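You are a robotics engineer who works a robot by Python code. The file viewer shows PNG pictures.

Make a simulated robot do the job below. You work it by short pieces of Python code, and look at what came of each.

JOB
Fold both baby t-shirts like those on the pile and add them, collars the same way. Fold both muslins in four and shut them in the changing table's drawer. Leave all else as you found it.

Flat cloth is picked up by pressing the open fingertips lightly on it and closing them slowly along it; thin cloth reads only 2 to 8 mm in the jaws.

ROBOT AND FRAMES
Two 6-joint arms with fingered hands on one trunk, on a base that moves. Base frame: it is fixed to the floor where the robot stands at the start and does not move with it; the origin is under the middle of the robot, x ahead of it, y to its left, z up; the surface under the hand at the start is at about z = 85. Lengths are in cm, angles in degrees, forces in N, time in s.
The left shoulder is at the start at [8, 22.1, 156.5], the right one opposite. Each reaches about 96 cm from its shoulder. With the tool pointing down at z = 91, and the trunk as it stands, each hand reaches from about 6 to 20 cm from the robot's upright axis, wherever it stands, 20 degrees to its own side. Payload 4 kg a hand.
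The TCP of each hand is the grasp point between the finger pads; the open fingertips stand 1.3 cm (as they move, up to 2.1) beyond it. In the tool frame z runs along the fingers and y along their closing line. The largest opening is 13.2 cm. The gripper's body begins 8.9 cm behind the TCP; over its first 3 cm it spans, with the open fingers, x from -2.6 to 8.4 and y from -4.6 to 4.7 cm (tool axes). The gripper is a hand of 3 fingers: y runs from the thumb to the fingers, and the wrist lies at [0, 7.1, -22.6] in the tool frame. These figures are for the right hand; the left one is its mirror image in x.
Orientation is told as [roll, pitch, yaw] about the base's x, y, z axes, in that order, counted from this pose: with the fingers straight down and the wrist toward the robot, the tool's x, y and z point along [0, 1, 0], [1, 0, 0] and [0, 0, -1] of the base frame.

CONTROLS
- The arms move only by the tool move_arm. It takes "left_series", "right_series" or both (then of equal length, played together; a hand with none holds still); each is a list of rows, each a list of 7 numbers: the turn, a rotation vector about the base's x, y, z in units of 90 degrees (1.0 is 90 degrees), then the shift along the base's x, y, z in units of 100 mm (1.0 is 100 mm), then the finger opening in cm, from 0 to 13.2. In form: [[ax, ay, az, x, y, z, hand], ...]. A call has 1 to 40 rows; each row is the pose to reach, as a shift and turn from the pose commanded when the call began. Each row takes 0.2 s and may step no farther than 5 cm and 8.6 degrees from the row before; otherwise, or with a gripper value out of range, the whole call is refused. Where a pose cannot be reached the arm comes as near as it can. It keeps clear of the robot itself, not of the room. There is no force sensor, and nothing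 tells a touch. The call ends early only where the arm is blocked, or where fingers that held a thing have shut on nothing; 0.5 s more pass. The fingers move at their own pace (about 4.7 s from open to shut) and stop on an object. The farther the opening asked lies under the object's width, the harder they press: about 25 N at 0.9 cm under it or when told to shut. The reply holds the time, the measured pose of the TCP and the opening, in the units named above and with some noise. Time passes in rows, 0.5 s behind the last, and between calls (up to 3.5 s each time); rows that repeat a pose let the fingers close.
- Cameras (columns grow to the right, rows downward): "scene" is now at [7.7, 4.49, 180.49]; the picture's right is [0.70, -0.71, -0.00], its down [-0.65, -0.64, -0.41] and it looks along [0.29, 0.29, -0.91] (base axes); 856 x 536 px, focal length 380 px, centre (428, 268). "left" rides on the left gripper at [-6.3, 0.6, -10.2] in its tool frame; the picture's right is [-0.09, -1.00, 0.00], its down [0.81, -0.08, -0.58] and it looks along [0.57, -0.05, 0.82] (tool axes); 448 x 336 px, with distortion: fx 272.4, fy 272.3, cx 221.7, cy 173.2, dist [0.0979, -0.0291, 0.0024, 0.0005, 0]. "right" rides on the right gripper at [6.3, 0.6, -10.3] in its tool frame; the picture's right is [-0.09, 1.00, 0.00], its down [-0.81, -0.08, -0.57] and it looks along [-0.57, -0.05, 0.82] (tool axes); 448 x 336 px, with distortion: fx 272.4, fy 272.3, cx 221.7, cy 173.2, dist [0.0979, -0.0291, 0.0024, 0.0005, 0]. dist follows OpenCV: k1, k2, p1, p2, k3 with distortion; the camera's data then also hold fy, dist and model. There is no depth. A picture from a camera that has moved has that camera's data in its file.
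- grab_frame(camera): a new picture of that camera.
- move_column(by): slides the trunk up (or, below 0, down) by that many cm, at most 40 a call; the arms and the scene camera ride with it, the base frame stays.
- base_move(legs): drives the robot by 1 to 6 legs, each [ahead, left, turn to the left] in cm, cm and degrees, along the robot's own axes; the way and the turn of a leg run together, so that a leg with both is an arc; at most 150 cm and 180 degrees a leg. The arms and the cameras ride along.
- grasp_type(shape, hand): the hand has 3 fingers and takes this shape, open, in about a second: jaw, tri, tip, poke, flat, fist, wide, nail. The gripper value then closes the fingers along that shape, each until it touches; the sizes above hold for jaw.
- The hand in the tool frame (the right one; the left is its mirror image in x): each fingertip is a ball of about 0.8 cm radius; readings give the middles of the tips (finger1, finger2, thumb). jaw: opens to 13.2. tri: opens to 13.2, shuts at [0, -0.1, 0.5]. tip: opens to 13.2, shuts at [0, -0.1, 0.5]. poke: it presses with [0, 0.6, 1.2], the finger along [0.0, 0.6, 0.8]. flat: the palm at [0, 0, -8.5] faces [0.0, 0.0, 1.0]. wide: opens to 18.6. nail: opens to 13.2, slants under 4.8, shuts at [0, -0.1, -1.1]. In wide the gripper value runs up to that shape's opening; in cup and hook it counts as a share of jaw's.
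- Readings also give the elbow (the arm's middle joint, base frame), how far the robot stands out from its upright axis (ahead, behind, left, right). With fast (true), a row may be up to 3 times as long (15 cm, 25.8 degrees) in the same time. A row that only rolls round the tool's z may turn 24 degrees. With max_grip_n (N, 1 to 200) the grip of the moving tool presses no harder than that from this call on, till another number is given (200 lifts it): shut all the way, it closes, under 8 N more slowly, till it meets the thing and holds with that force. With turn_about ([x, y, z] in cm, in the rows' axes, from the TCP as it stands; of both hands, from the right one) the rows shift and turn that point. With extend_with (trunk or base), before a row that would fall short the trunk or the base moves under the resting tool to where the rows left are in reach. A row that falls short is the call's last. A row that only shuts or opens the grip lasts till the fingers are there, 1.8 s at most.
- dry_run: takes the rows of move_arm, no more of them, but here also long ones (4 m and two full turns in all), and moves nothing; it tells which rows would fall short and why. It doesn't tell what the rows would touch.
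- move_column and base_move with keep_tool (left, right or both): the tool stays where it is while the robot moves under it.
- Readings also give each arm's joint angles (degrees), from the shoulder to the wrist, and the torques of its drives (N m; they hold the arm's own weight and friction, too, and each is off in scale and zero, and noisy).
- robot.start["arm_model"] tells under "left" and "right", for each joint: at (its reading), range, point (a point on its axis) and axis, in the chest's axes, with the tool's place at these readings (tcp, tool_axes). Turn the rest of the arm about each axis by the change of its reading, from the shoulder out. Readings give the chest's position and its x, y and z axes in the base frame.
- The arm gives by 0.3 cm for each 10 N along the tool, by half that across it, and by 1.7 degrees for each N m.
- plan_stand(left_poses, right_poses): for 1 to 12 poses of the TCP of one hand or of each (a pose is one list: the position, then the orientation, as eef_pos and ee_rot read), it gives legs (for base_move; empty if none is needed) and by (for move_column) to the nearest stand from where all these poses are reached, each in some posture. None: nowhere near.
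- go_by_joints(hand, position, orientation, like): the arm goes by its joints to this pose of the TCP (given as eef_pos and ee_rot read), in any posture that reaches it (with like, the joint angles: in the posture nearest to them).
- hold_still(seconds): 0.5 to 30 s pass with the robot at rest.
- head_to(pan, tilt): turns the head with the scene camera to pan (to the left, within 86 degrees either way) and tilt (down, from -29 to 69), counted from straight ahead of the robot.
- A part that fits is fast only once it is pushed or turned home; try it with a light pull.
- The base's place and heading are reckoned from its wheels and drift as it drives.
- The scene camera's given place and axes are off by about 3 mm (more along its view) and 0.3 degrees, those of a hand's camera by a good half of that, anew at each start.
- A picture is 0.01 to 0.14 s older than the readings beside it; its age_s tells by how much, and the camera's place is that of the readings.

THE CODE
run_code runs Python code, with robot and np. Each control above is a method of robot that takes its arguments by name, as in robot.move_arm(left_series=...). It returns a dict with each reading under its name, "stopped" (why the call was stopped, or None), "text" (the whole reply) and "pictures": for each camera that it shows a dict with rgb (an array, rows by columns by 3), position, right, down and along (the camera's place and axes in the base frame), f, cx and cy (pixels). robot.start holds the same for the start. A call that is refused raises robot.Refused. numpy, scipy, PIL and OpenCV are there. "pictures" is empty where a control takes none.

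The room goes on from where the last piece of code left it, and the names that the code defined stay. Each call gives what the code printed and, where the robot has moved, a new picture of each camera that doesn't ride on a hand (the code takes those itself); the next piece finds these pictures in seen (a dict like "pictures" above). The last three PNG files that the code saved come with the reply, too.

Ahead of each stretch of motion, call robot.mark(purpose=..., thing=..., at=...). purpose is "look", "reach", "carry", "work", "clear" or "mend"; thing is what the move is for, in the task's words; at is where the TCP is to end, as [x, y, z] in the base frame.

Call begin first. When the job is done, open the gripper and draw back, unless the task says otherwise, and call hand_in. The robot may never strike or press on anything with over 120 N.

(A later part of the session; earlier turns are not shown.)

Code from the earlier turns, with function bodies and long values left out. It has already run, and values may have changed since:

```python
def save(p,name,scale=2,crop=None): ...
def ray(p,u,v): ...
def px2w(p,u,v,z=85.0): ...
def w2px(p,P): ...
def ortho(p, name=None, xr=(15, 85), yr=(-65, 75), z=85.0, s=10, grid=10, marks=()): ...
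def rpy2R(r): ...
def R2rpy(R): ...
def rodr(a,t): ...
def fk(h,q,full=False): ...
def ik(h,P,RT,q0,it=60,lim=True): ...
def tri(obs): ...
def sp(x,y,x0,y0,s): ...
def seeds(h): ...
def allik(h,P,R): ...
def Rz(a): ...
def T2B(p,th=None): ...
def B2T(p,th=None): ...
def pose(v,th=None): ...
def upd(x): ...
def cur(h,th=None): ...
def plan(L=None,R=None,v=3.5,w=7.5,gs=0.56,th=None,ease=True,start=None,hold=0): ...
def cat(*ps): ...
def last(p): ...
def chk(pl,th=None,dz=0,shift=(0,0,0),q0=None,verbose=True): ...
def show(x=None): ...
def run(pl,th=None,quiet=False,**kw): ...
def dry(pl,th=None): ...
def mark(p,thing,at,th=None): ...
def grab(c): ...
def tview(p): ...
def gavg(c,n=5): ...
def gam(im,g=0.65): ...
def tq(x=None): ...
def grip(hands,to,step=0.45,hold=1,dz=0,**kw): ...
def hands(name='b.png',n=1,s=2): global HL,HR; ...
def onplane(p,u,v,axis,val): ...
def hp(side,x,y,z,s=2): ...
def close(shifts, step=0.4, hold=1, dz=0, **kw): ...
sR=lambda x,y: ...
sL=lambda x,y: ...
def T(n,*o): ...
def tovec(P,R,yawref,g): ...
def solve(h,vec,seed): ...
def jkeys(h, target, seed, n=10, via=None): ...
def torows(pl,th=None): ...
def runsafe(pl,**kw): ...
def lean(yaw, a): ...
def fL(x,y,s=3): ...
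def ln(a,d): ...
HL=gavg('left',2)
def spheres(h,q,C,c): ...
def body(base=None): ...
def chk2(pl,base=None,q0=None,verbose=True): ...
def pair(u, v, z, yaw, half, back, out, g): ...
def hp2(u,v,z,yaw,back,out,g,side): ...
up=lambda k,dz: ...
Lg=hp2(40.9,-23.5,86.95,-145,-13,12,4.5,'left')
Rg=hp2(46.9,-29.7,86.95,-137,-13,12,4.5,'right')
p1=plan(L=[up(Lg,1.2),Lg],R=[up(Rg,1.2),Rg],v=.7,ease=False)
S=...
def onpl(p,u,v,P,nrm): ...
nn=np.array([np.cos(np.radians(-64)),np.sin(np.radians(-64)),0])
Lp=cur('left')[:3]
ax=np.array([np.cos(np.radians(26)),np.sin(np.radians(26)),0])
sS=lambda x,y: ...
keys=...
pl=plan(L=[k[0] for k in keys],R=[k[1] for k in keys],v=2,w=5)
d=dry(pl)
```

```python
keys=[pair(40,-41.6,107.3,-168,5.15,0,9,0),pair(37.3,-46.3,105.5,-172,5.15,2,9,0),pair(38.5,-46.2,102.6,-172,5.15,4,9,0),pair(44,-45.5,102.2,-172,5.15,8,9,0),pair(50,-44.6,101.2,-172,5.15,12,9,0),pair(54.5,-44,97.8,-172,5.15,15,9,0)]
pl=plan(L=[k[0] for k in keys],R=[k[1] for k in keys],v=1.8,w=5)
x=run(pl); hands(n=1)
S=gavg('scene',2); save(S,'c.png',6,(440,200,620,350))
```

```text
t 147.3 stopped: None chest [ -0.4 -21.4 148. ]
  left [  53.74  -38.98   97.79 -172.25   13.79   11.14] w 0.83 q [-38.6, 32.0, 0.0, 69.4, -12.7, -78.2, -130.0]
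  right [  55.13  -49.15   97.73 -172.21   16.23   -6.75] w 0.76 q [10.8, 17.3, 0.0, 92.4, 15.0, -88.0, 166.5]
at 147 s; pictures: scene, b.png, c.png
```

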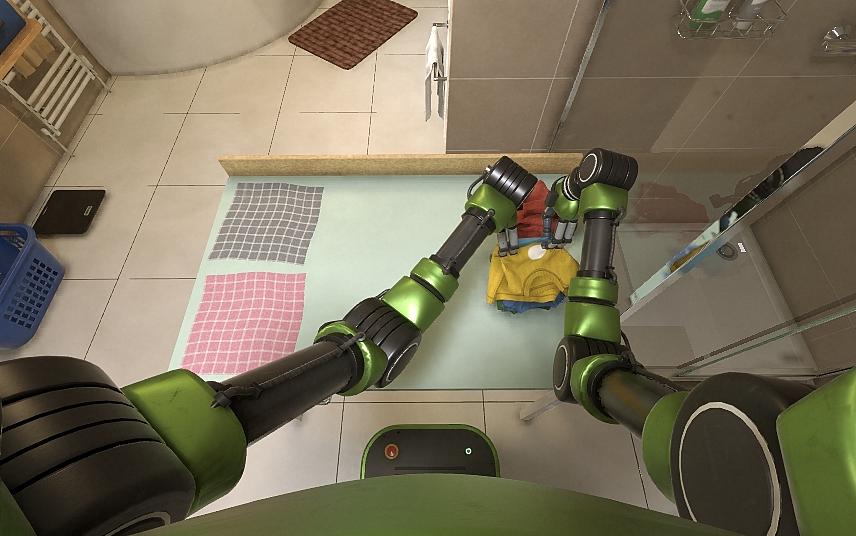

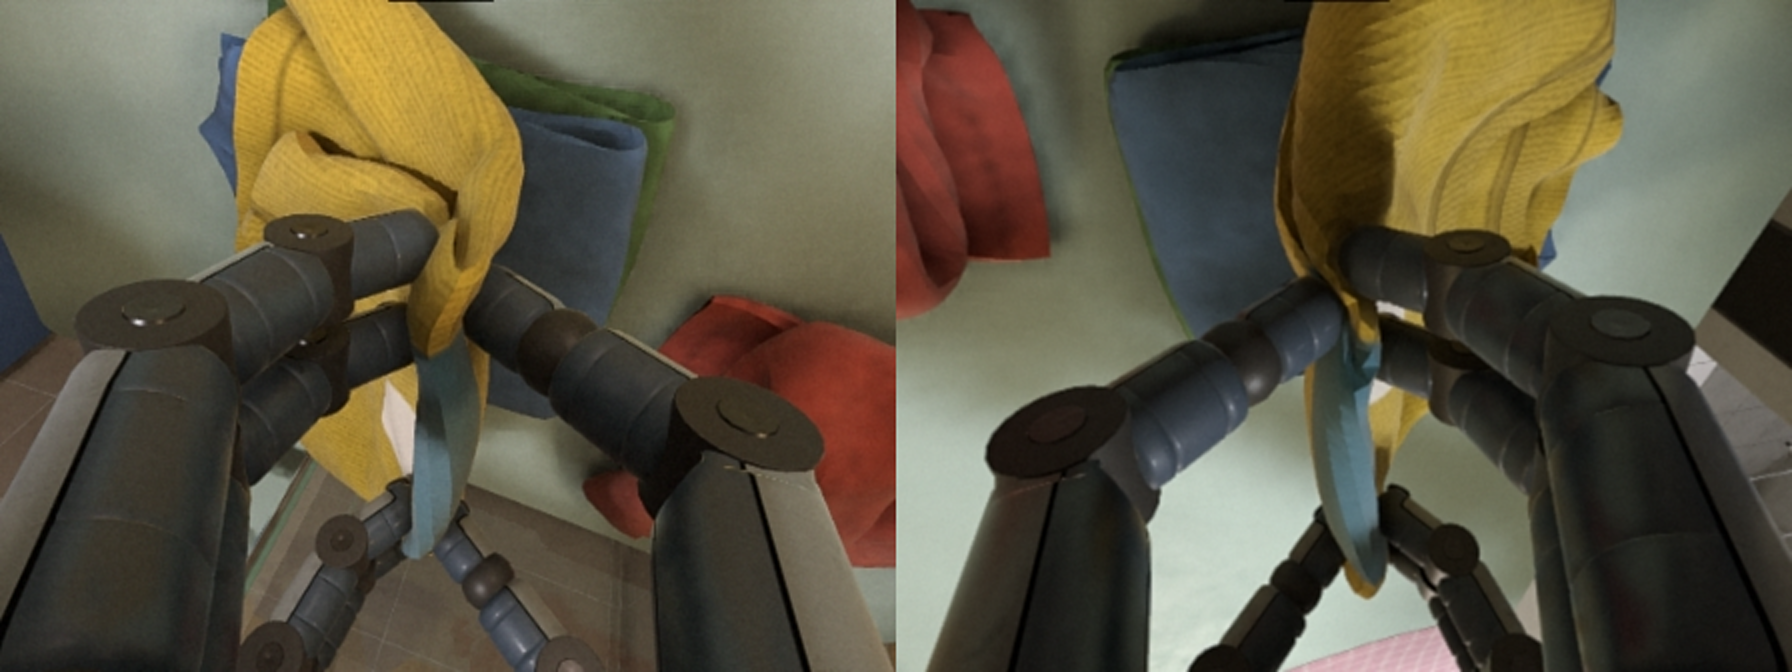

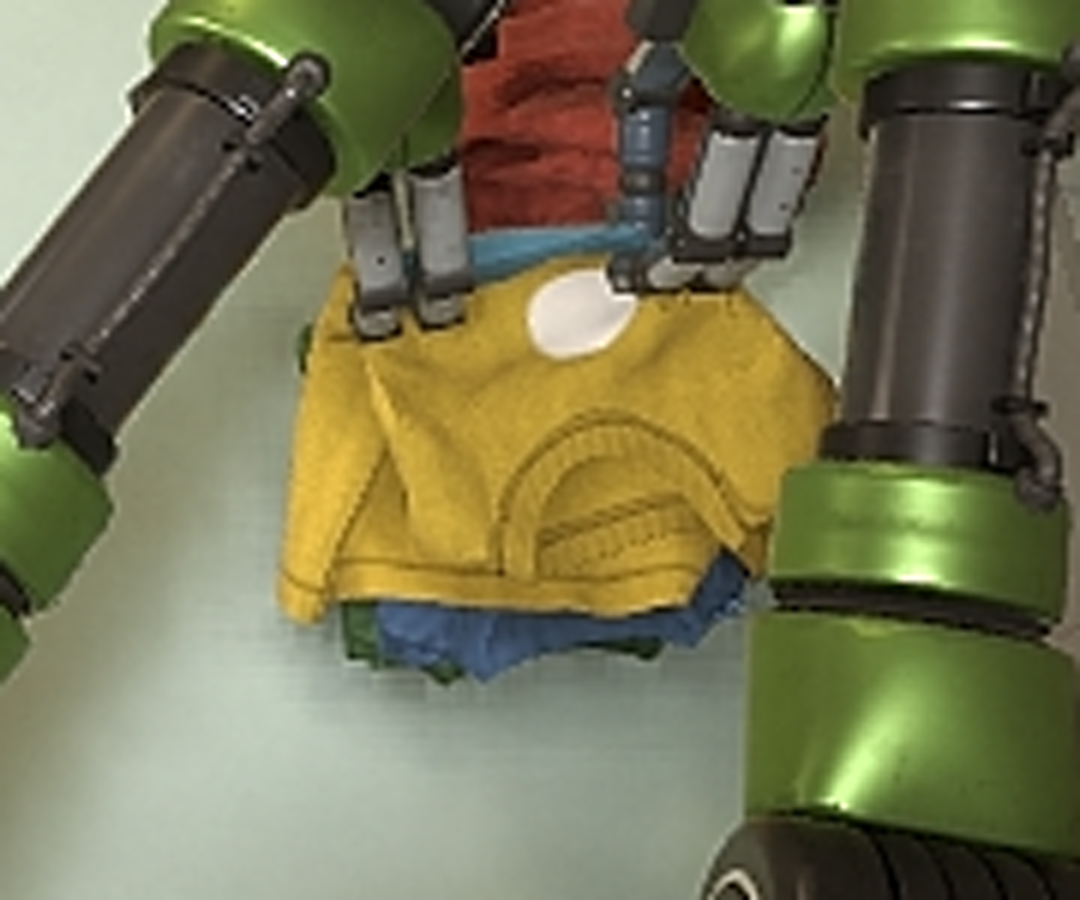

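```python
keys=[pair(56.5,-44.4,94.5,-168,5.15,17,9,0),pair(57.8,-44.6,91.2,-166,5.15,19,9,0)]
pl=plan(L=[k[0] for k in keys],R=[k[1] for k in keys],v=1.4,w=4); chk2(pl)
x=run(pl); hands(n=1)
S=gavg('scene',2); ortho(S,'c.png',xr=(36,68),yr=(-62,-28),z=90,s=28,grid=2)
```

```text
left 7 rows; bad [] err 0.0 min [ -38.   33.   43.  -13.  -77. -129.] max [ -36.   41.   67.  -12.  -64. -123.] step 5.0
right 7 rows; bad [] err 0.0 min [ 10.  18.  68.  15. -87. 158.] max [ 10.  26.  90.  16. -78. 166.] step 4.0
  gap (np.float64(3.1), 6, 'box', 'box') rightmost (np.float64(-60.6), 4, 'wrist') lowest (np.float64(98.1), 6, 'palm')
t 149.3 stopped: None chest [ -0.4 -21.4 148. ]
  left [  56.63  -39.63   91.3  -166.17   15.87   13.25] w 0.83 q [-36.7, 40.4, 0.0, 44.1, -12.8, -64.8, -122.5]
  right [  59.11  -49.61   91.31 -166.13   20.55   -4.06] w 0.76 q [9.7, 25.6, 0.0, 69.0, 15.8, -78.4, 158.1]
at 149 s; pictures: scene, b.png, c.png
```

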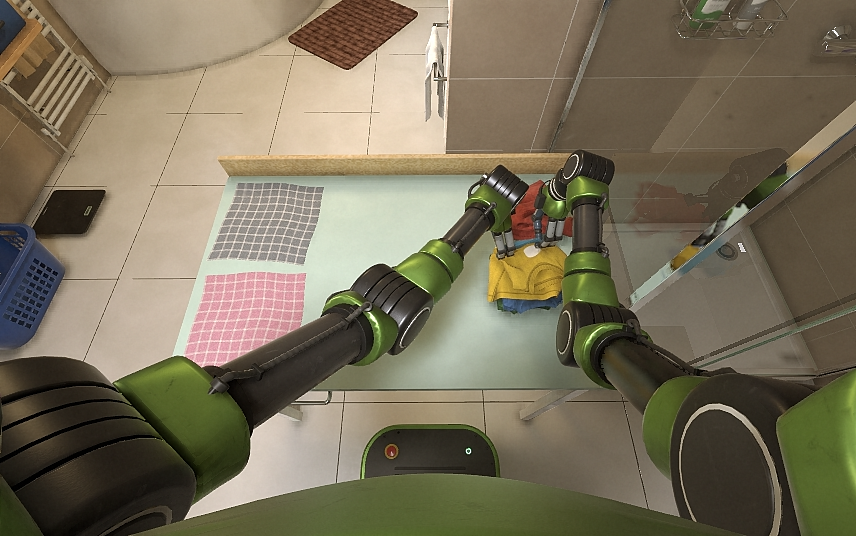

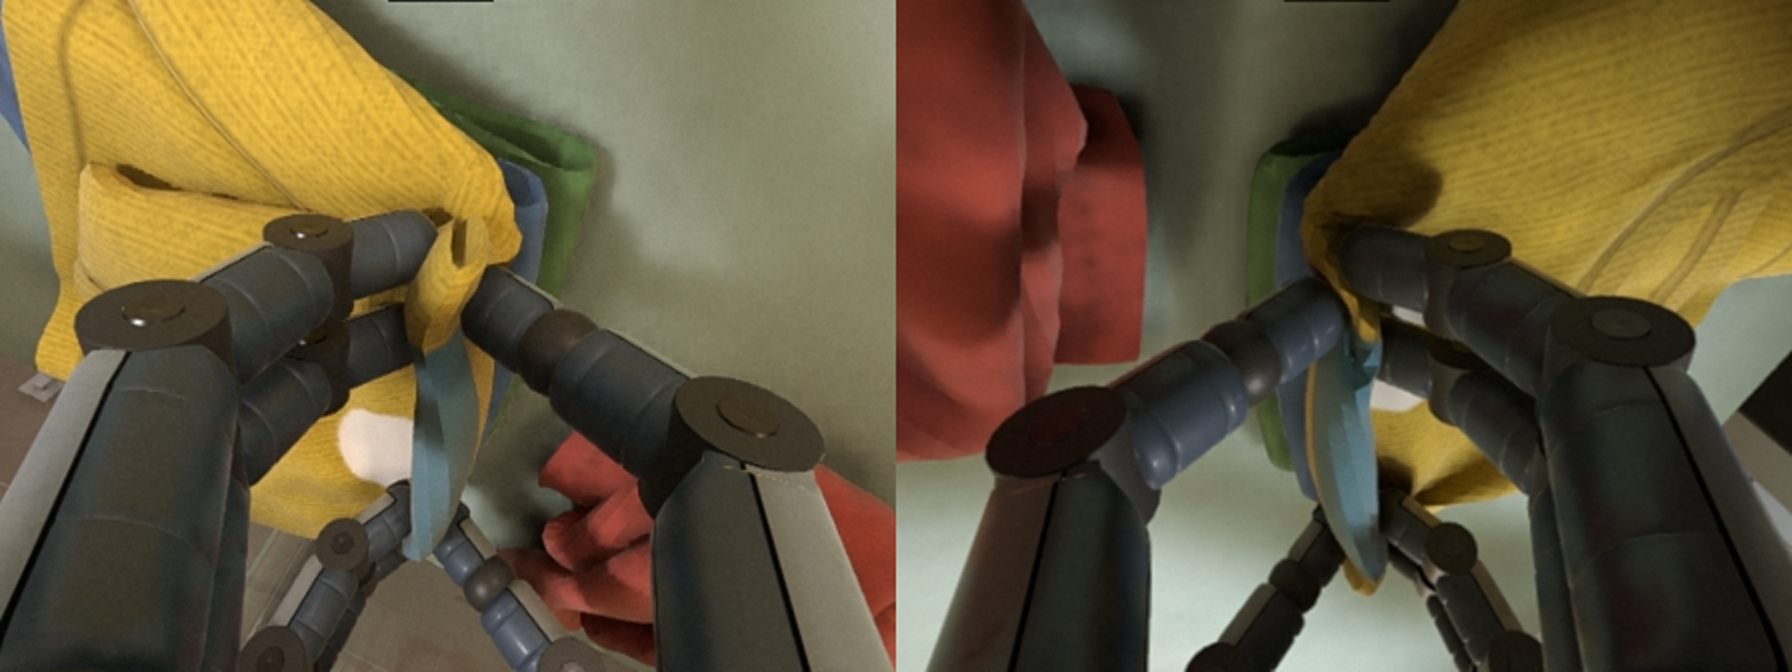

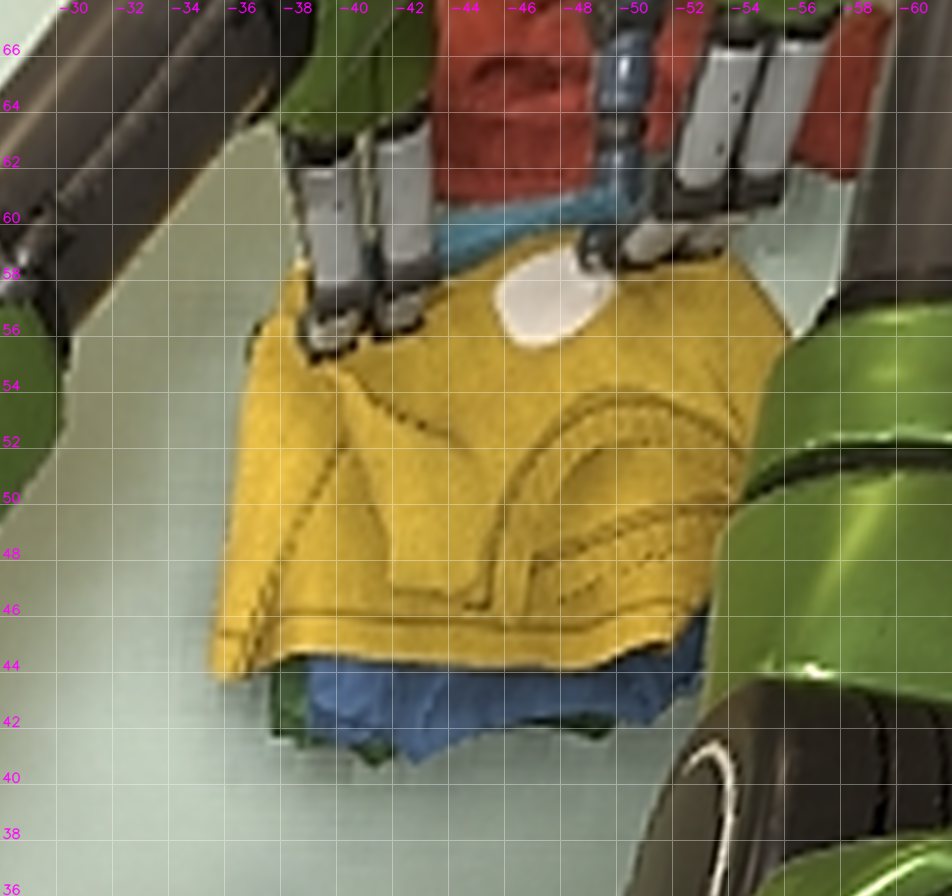

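```python
mark('clear','folded yellow baby t-shirt',[44,-25,102])
k1=pair(58.6,-44.4,91.6,-166,5.15,14,9,2.6); k2=pair(59.6,-44.2,95.5,-166,5.3,8,9,3.6)
L=[k1[0],k2[0],[55,-33,100.5,-165,0,12,4],[47,-24,101,-165,0,16,5]]
R=[k1[1],k2[1],[60.5,-49.5,100.5,-165,2,-7,4],[62,-50.5,104,-160,0,-4,5]]
pl=plan(L=L,R=R,v=2.2,w=5); chk2(pl); d=dry(pl)
if 'would fall short' not in d['text']:
    x=run(pl,max_grip_n=200); HL=gavg('left',3); HR=gavg('right',3); save(gam(np.hstack([HL['rgb'][::-1,::-1],HR['rgb'][::-1,::-1]]),.8),'b.png',2)
    S=gavg('scene',3); ortho(S,'c.png',xr=(36,68),yr=(-62,-28),z=90,s=28,grid=2)
```

```text
left 18 rows; bad [] err 0.0 min [ -38.    4.   43.  -23.  -82. -131.] max [ -31.   41.  113.  -13.  -64. -121.] step 8.0
right 18 rows; bad [] err 0.0 min [  9.  18.  68.  16. -82. 153.] max [ 12.  26.  96.  24. -75. 158.] step 5.0
  gap (np.float64(3.0), 0, 'box', 'box') rightmost (np.float64(-62.0), 17, 'wrist') lowest (np.float64(98.3), 0, 'palm')
every row is in reach
left fingertips at the last pose, as now bent (base frame): [[50.8, -5.5, 100.1], [52.1, -7.4, 100.7], [53.1, -5.2, 100.6]]
right fingertips at the last pose, as now bent (base frame): [[76.0, -26.8, 103.4], [74.4, -25.0, 103.5], [76.4, -24.9, 103.8]]
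t 153.8 stopped: None chest [ -0.5 -21.3 148. ]
  left [  46.93  -23.82  100.85 -164.71    0.07   16.26] w 4.93 q [-31.3, 3.5, 0.0, 113.8, -16.5, -82.3, -130.4]
  right [  62.    -50.51  103.84 -159.66    0.07   -3.92] w 4.9 q [12.6, 21.1, 0.0, 95.5, 24.0, -82.3, 152.2]
at 154 s; pictures: scene, b.png, c.png
```

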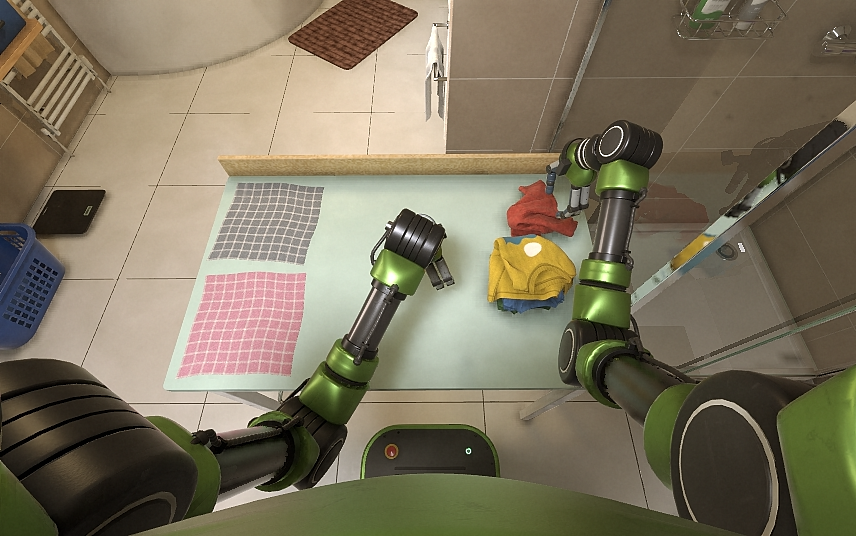

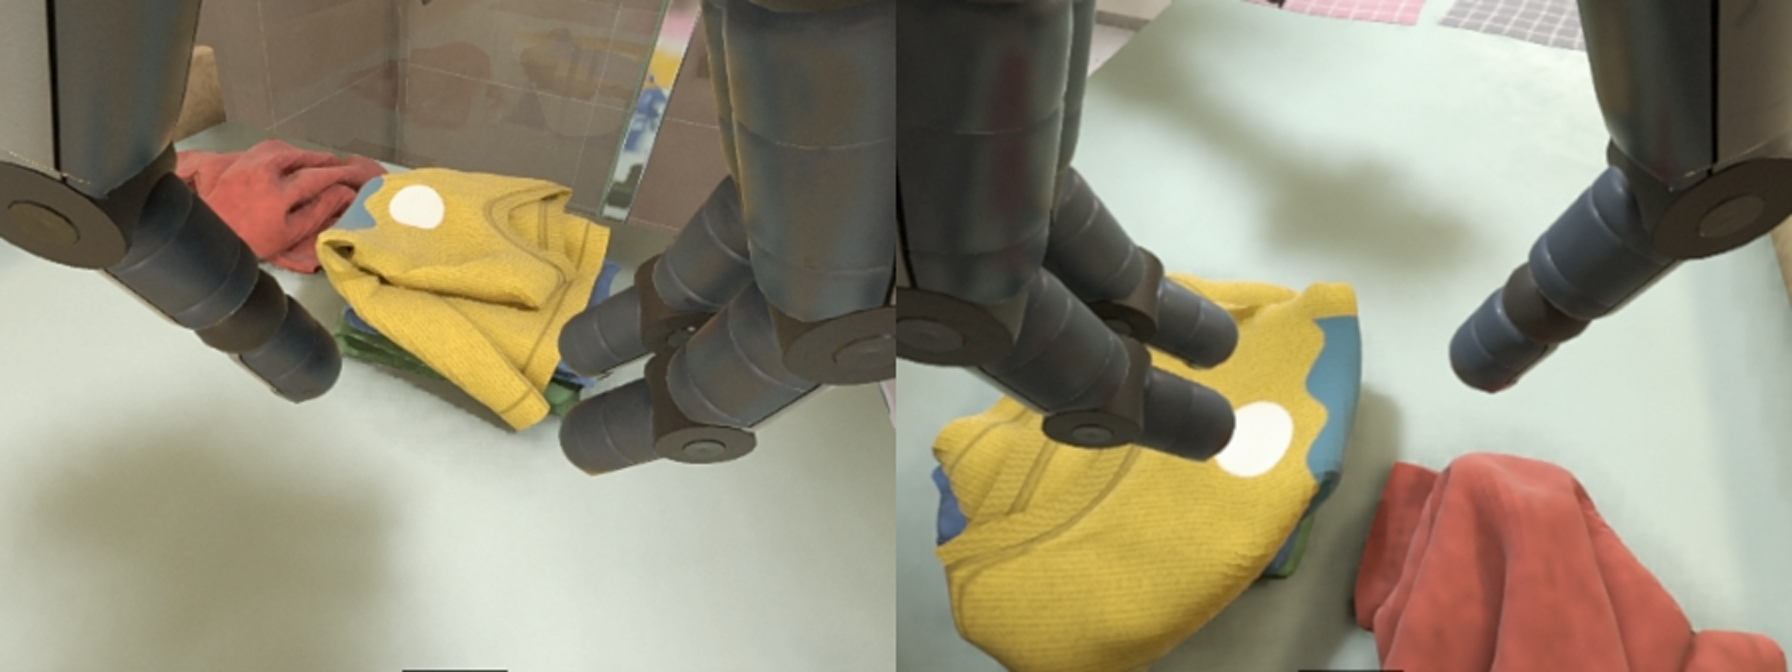

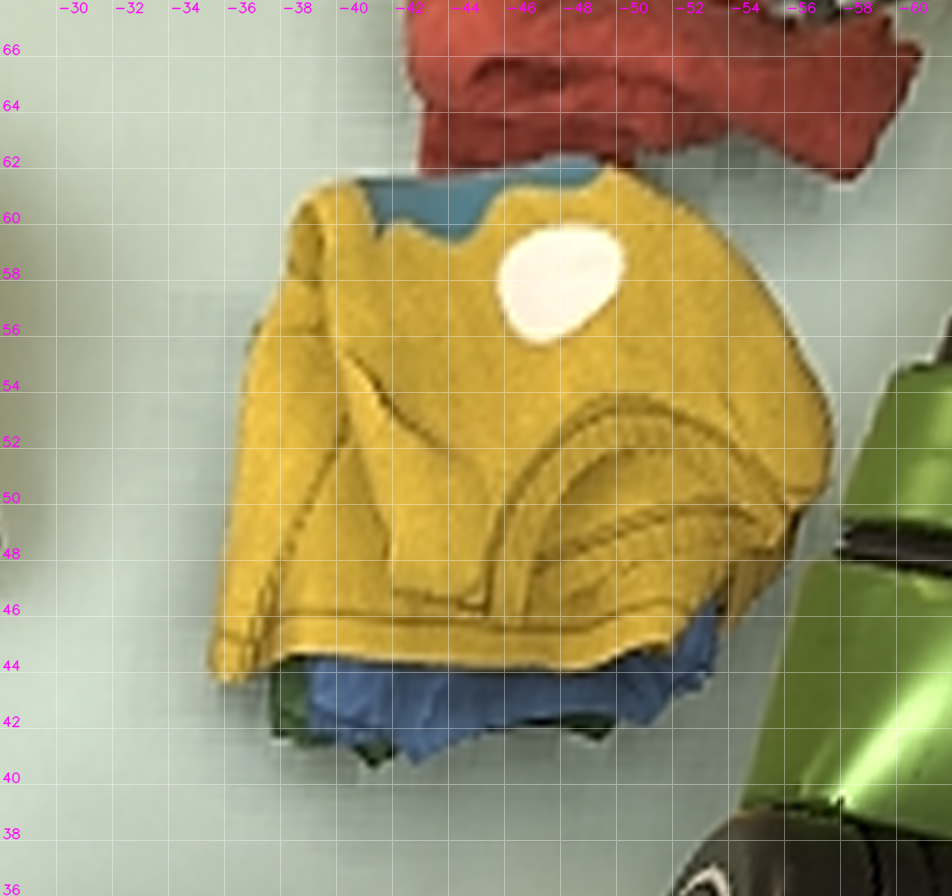

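```python
def flip(p): return p['rgb'][::-1,::-1]
save(gam(flip(HL),.8),'a.png',7,(150,70,320,230))
save(gam(flip(HR),.8),'b.png',6,(0,120,240,336))
save(S,'c.png',11,(480,225,585,320))
```

```text
at 154 s; pictures: a.png, b.png, c.png
```

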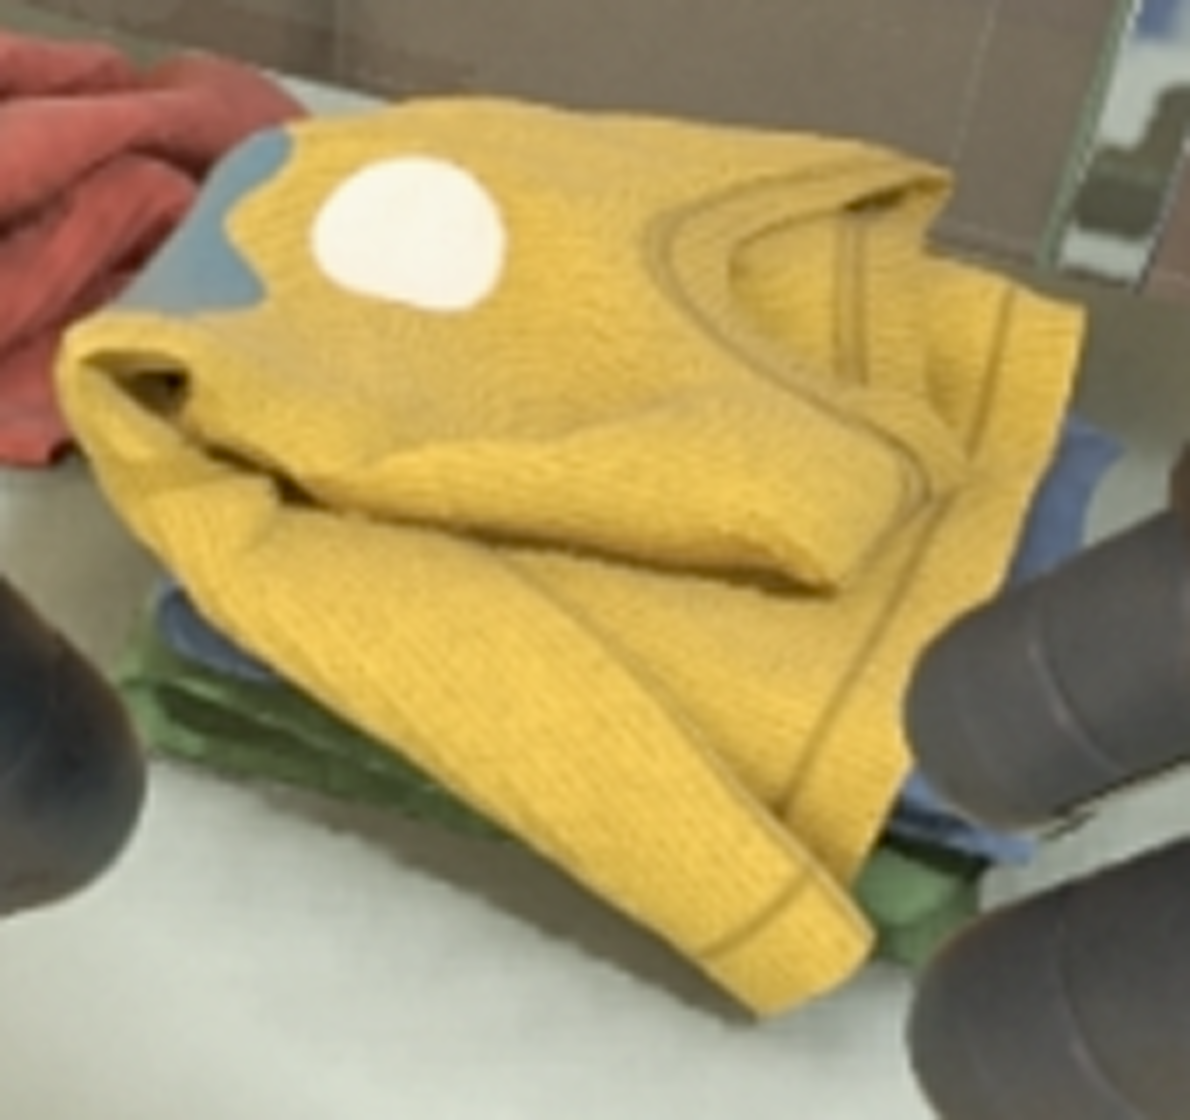

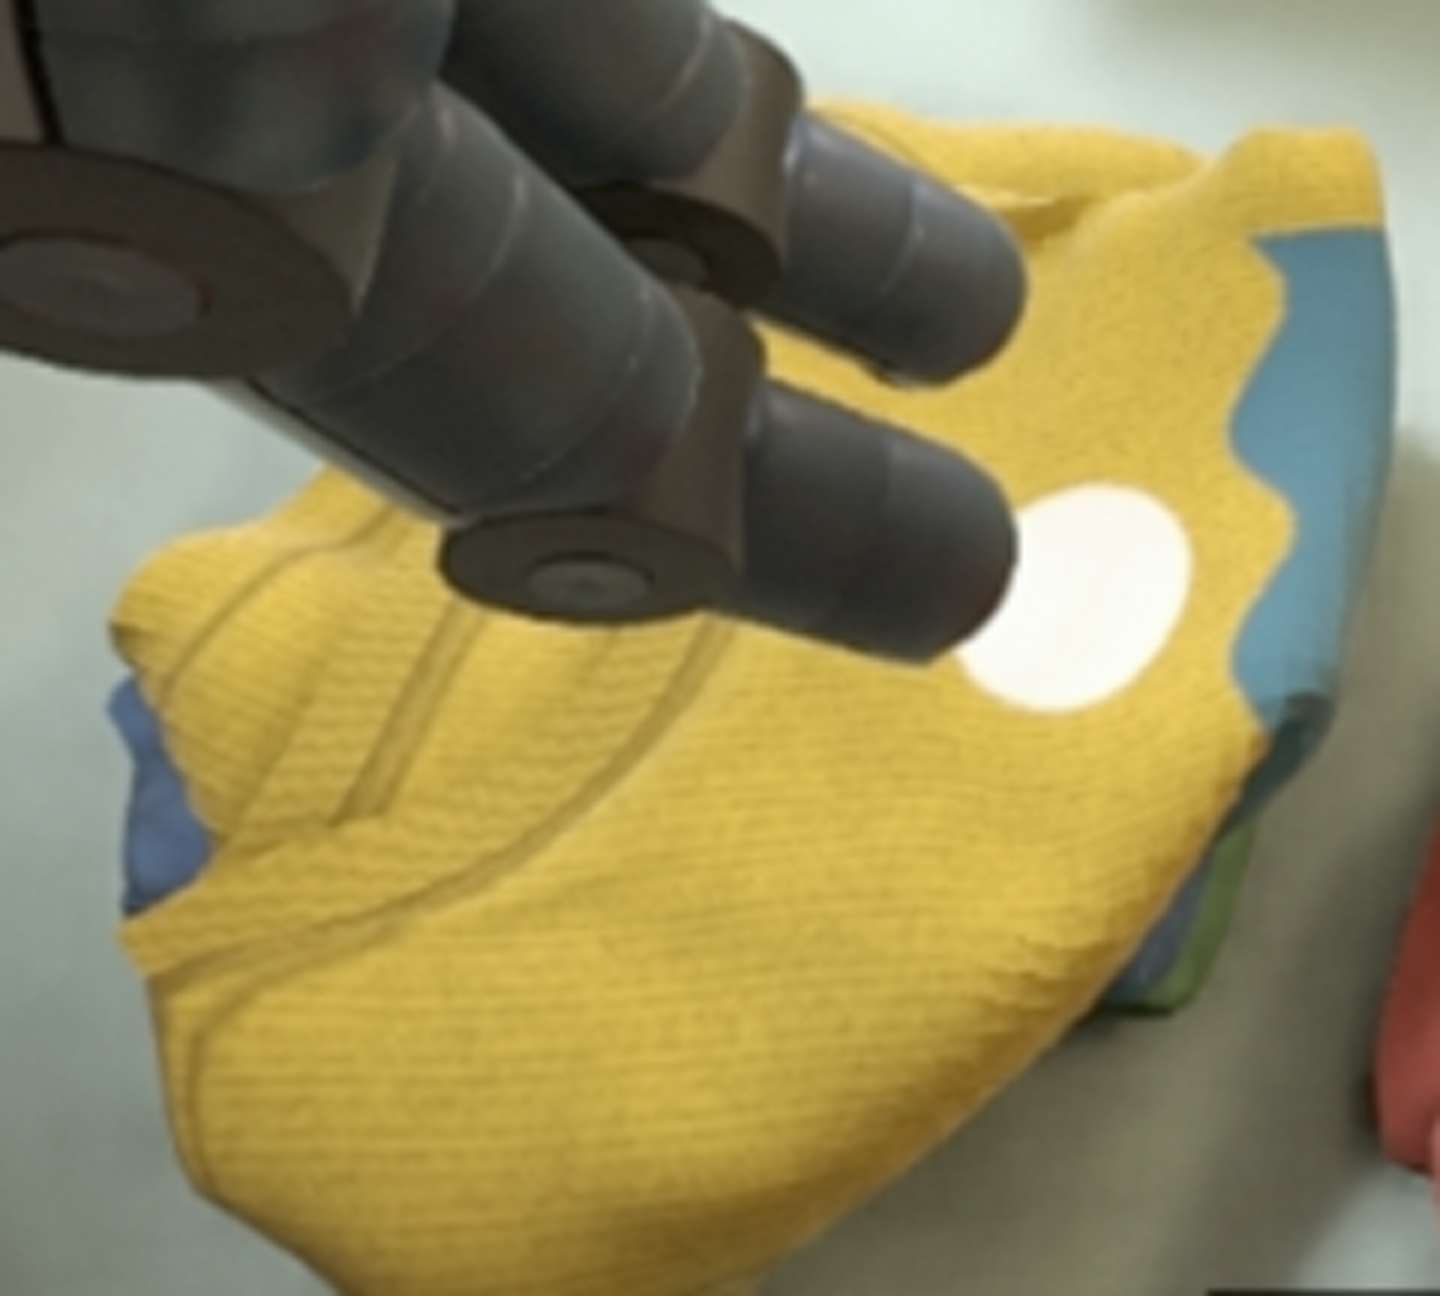

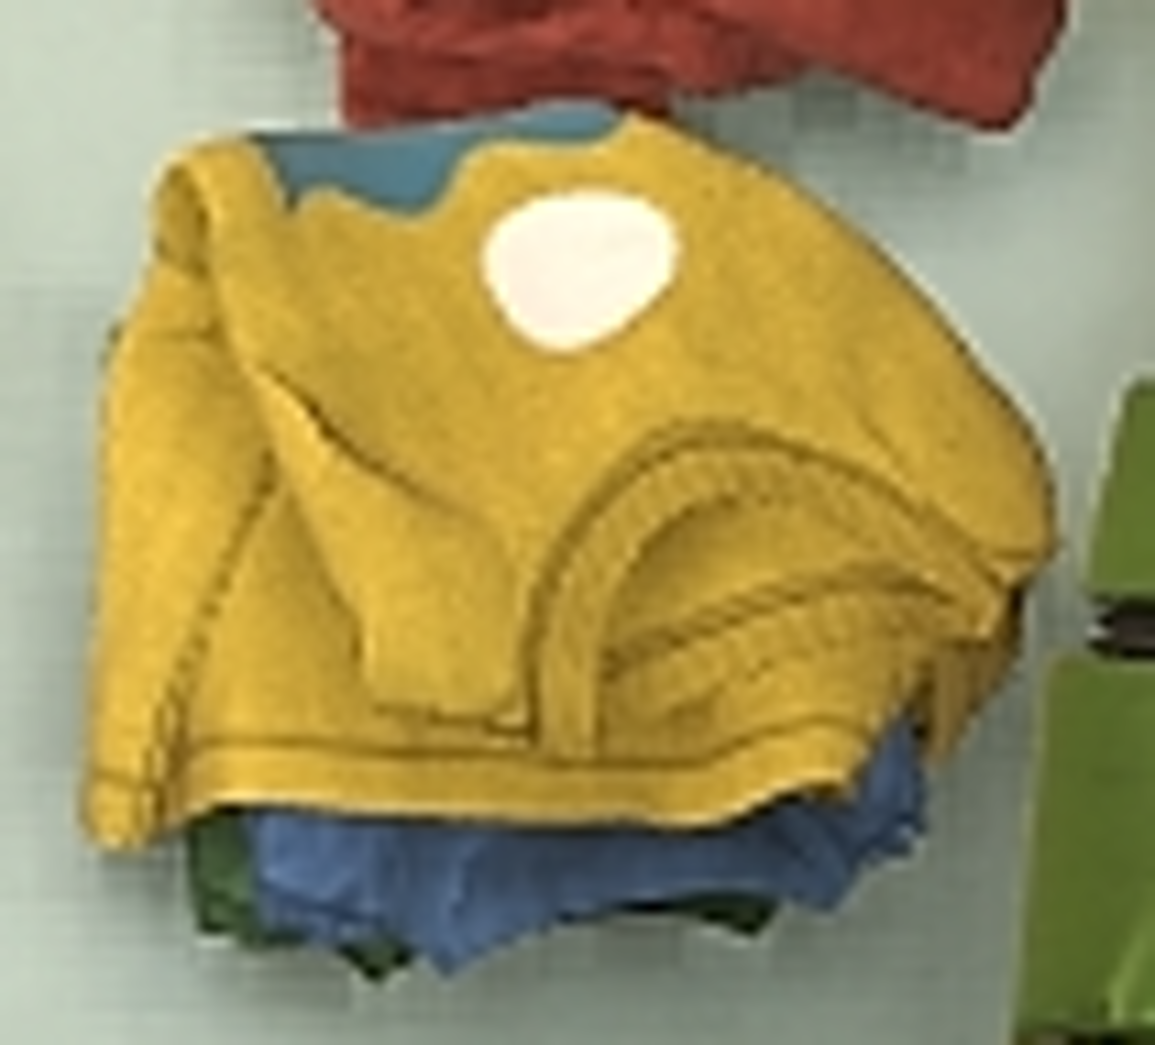

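```python
def fl(p,x,y,x0,y0,s):
    u,v=sp(x,y,x0,y0,s); return (p,447-u,335-v)
a_=lambda x,y:fl(HL,x,y,150,70,7); b_=lambda x,y:fl(HR,x,y,0,120,6); c_=lambda x,y:(S,*sp(x,y,480,225,11))
T('L shoulder corner',a_(835,585),c_(372,705))
T('L seam/collar',a_(930,490),c_(530,735))
T('L collar tip',a_(968,468),c_(590,760))
T('R collar tip',a_(950,180),b_(120,935),c_(985,635))
T('R seam',b_(160,985),c_(1010,575))
T('R shoulder',b_(205,1190),c_(1052,540))
T('hem hump',a_(1083,312),b_(112,620),c_(850,775))
T('hem left',a_(890,800),c_(215,805))
T('hem mid',a_(1000,580),c_(470,820))
T('flap corner',a_(875,940),c_(165,810))
T('sun',a_(410,235),b_(1075,598),c_(580,268))
T('front neck',a_(735,275),c_(680,520))
T('fold left',a_(110,310),b_(1385,228),c_(245,137))
```

```text
L shoulder corner [ 46.8 -41.9  89.8] [array([1.1, 1.3]), array([-0.2,  0.8])]
L seam/collar [ 45.9 -45.2  90.1] [array([1.3, 1.5]), array([-0.3,  1.1])]
L collar tip [ 45.3 -46.4  90. ] [array([1.2, 1.4]), array([-0.3,  1. ])]
R collar tip [ 47.5 -54.7  91.6] [array([0.7, 1.1]), array([ 0.7, -1. ]), array([-0.6,  0.8])]
R seam [ 48.9 -55.2  92.3] [array([ 2.3, -1.6]), array([-0.6, -0.1])]
R shoulder [ 50.2 -56.8  91.3] [array([ 1.2, -1. ]), array([-0.3, -0. ])]
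hem hump [ 44.2 -51.2  91.3] [array([1.3, 2.6]), array([ 1. , -1.7]), array([-1.3,  1.5])]
hem left [ 44.9 -38.5  88.6] [array([1.5, 1.9]), array([-0.4,  1.1])]
hem mid [ 44.2 -43.8  89.6] [array([1.1, 1.2]), array([-0.3,  0.8])]
flap corner [ 44.9 -37.4  87.2] [array([4.3, 6.2]), array([-1.5,  3. ])]
sun [ 57.  -47.4  91.2] [array([0.9, 1.5]), array([ 0.8, -1.2]), array([-0.7,  0.7])]
front neck [ 50.6 -48.9  91.2] [array([0.6, 0.5]), array([-0.1,  0.5])]
fold left [ 59.7 -40.1  92.3] [array([3.4, 1.6]), array([ 1.9, -0.5]), array([0.1, 0.9])]
at 154 s; pictures: none, as the robot has not moved
```

```python
def along(k,d):
    P,R=pose(k); z=B2T(R[:,2]); return [k[0]+z[0]*d,k[1]+z[1]*d,k[2]+z[2]*d]+list(k[3:])
Rg=hp2(51.2,-55.6,91.7,-168,-48,0,4.2,'right')
pre=along(Rg,-4.5); pre[2]-=1
pl=plan(R=[hp2(52,-54.5,100.5,-165,-25,0,4.5,'right'),pre],v=2.5,w=6); Q=chk2(pl); d=dry(pl); print(Q['right'][-1])
if 'would fall short' not in d['text']:
    mark('mend','yellow baby t-shirt: shoulders',Rg)
    x=run(pl); HL=gavg('left',1); HR=gavg('right',2); save(gam(np.hstack([flip(HL),flip(HR)]),.8),'b.png',2)
```

```text
right 11 rows; bad [] err 0.0 min [ 13. -17.  98.  24. -81.  84.] max [ 40.  19. 116.  92. -51. 152.] step 13.0
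  gap (np.float64(17.8), 0, 'wrist', 'elbow') rightmost (np.float64(-66.8), 10, 'cam') lowest (np.float64(95.9), 10, 'wrist')
every row is in reach
right fingertips at the last pose, as now bent (base frame): [[63.7, -37.8, 91.0], [62.4, -35.7, 91.0], [66.8, -34.4, 96.0]]
[ 40.4404812  -16.98384707   0.         100.88272347  92.07288028 -52.79346943  83.76231234]
t 156.5 stopped: None chest [ -0.6 -21.3 148. ]
  left [  46.92  -23.79  100.81 -164.71    0.07   16.26] w 4.93 q [-31.2, 3.6, 0.0, 113.6, -16.4, -82.1, -130.4]
  right [  47.87  -56.24   93.76 -168.28  -47.12  -10.16] w 4.21 q [41.1, -17.1, 0.0, 100.9, 92.5, -53.4, 83.8]
at 156 s; pictures: scene, b.png
```

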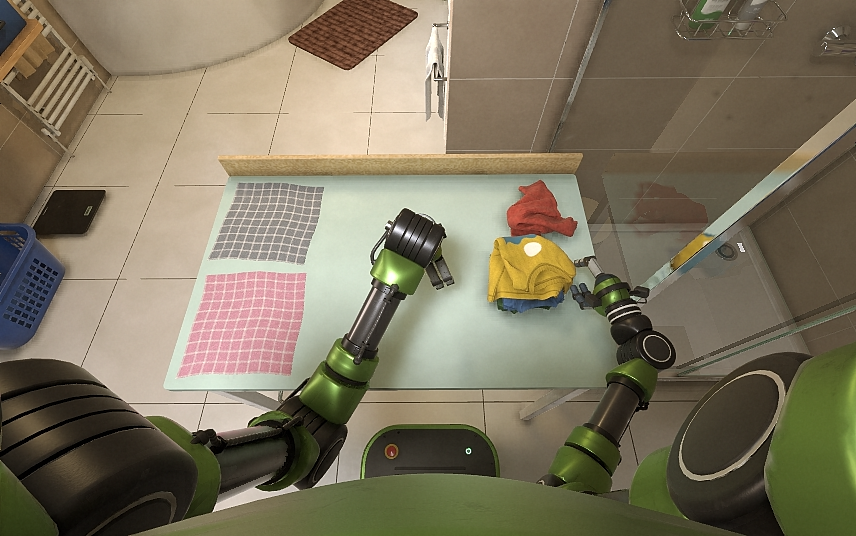

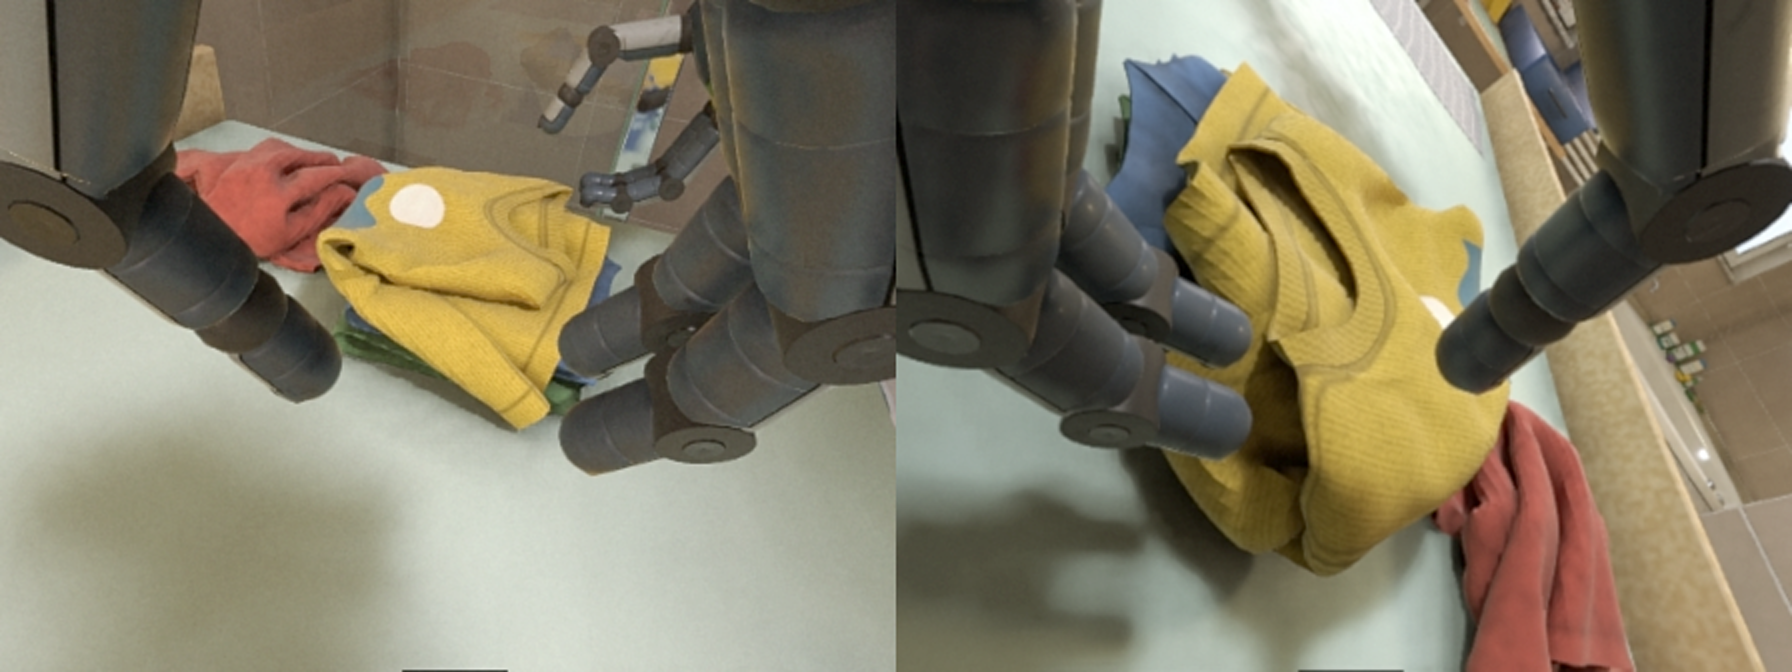

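```python
Rg=hp2(51.4,-55.4,92.1,-168,-48,0,4.2,'right')
k0=hp2(48.6,-56.0,92.4,-168,-48,0,4.2,'right')
p1=plan(R=[k0,Rg],v=1.2); g=list(Rg); g[6]=0
p2=plan(R=[g],start=last(p1),ease=False,hold=2)
x=run(cat(p1,p2)); A=gavg('right',1)
pl=plan(R=[hp2(51.6,-54.3,96,-168,-40,0,0,'right'),hp2(52.2,-53.5,99,-168,-32,0,0,'right')],v=1.5,w=4)
x=run(pl); HL=gavg('left',2); HR=gavg('right',2); save(gam(np.hstack([flip(HL),flip(HR)]),.8),'b.png',2); save(gam(flip(A),.8),'a.png',2)
S=gavg('scene',2); save(S,'c.png',9,(480,215,600,320))
```

```text
t 161.7 stopped: None chest [ -0.6 -21.3 148. ]
  left [  46.92  -23.79  100.8  -164.71    0.07   16.26] w 4.93 q [-31.2, 3.6, 0.0, 113.6, -16.4, -82.1, -130.4]
  right [  51.41  -55.35   92.1  -168.09  -47.1    -9.78] w 0.72 q [34.9, -13.3, 0.0, 95.1, 95.1, -47.3, 80.3]
t 163.8 stopped: None chest [ -0.6 -21.3 148. ]
  left [  46.91  -23.79  100.8  -164.71    0.07   16.26] w 4.93 q [-31.2, 3.5, 0.0, 113.6, -16.4, -82.1, -130.4]
  right [  52.19  -53.55   99.01 -167.86  -31.22   -6.54] w 0.58 q [26.4, -11.1, 0.0, 114.1, 51.7, -49.3, 126.2]
at 165 s; pictures: scene, b.png, a.png, c.png
```

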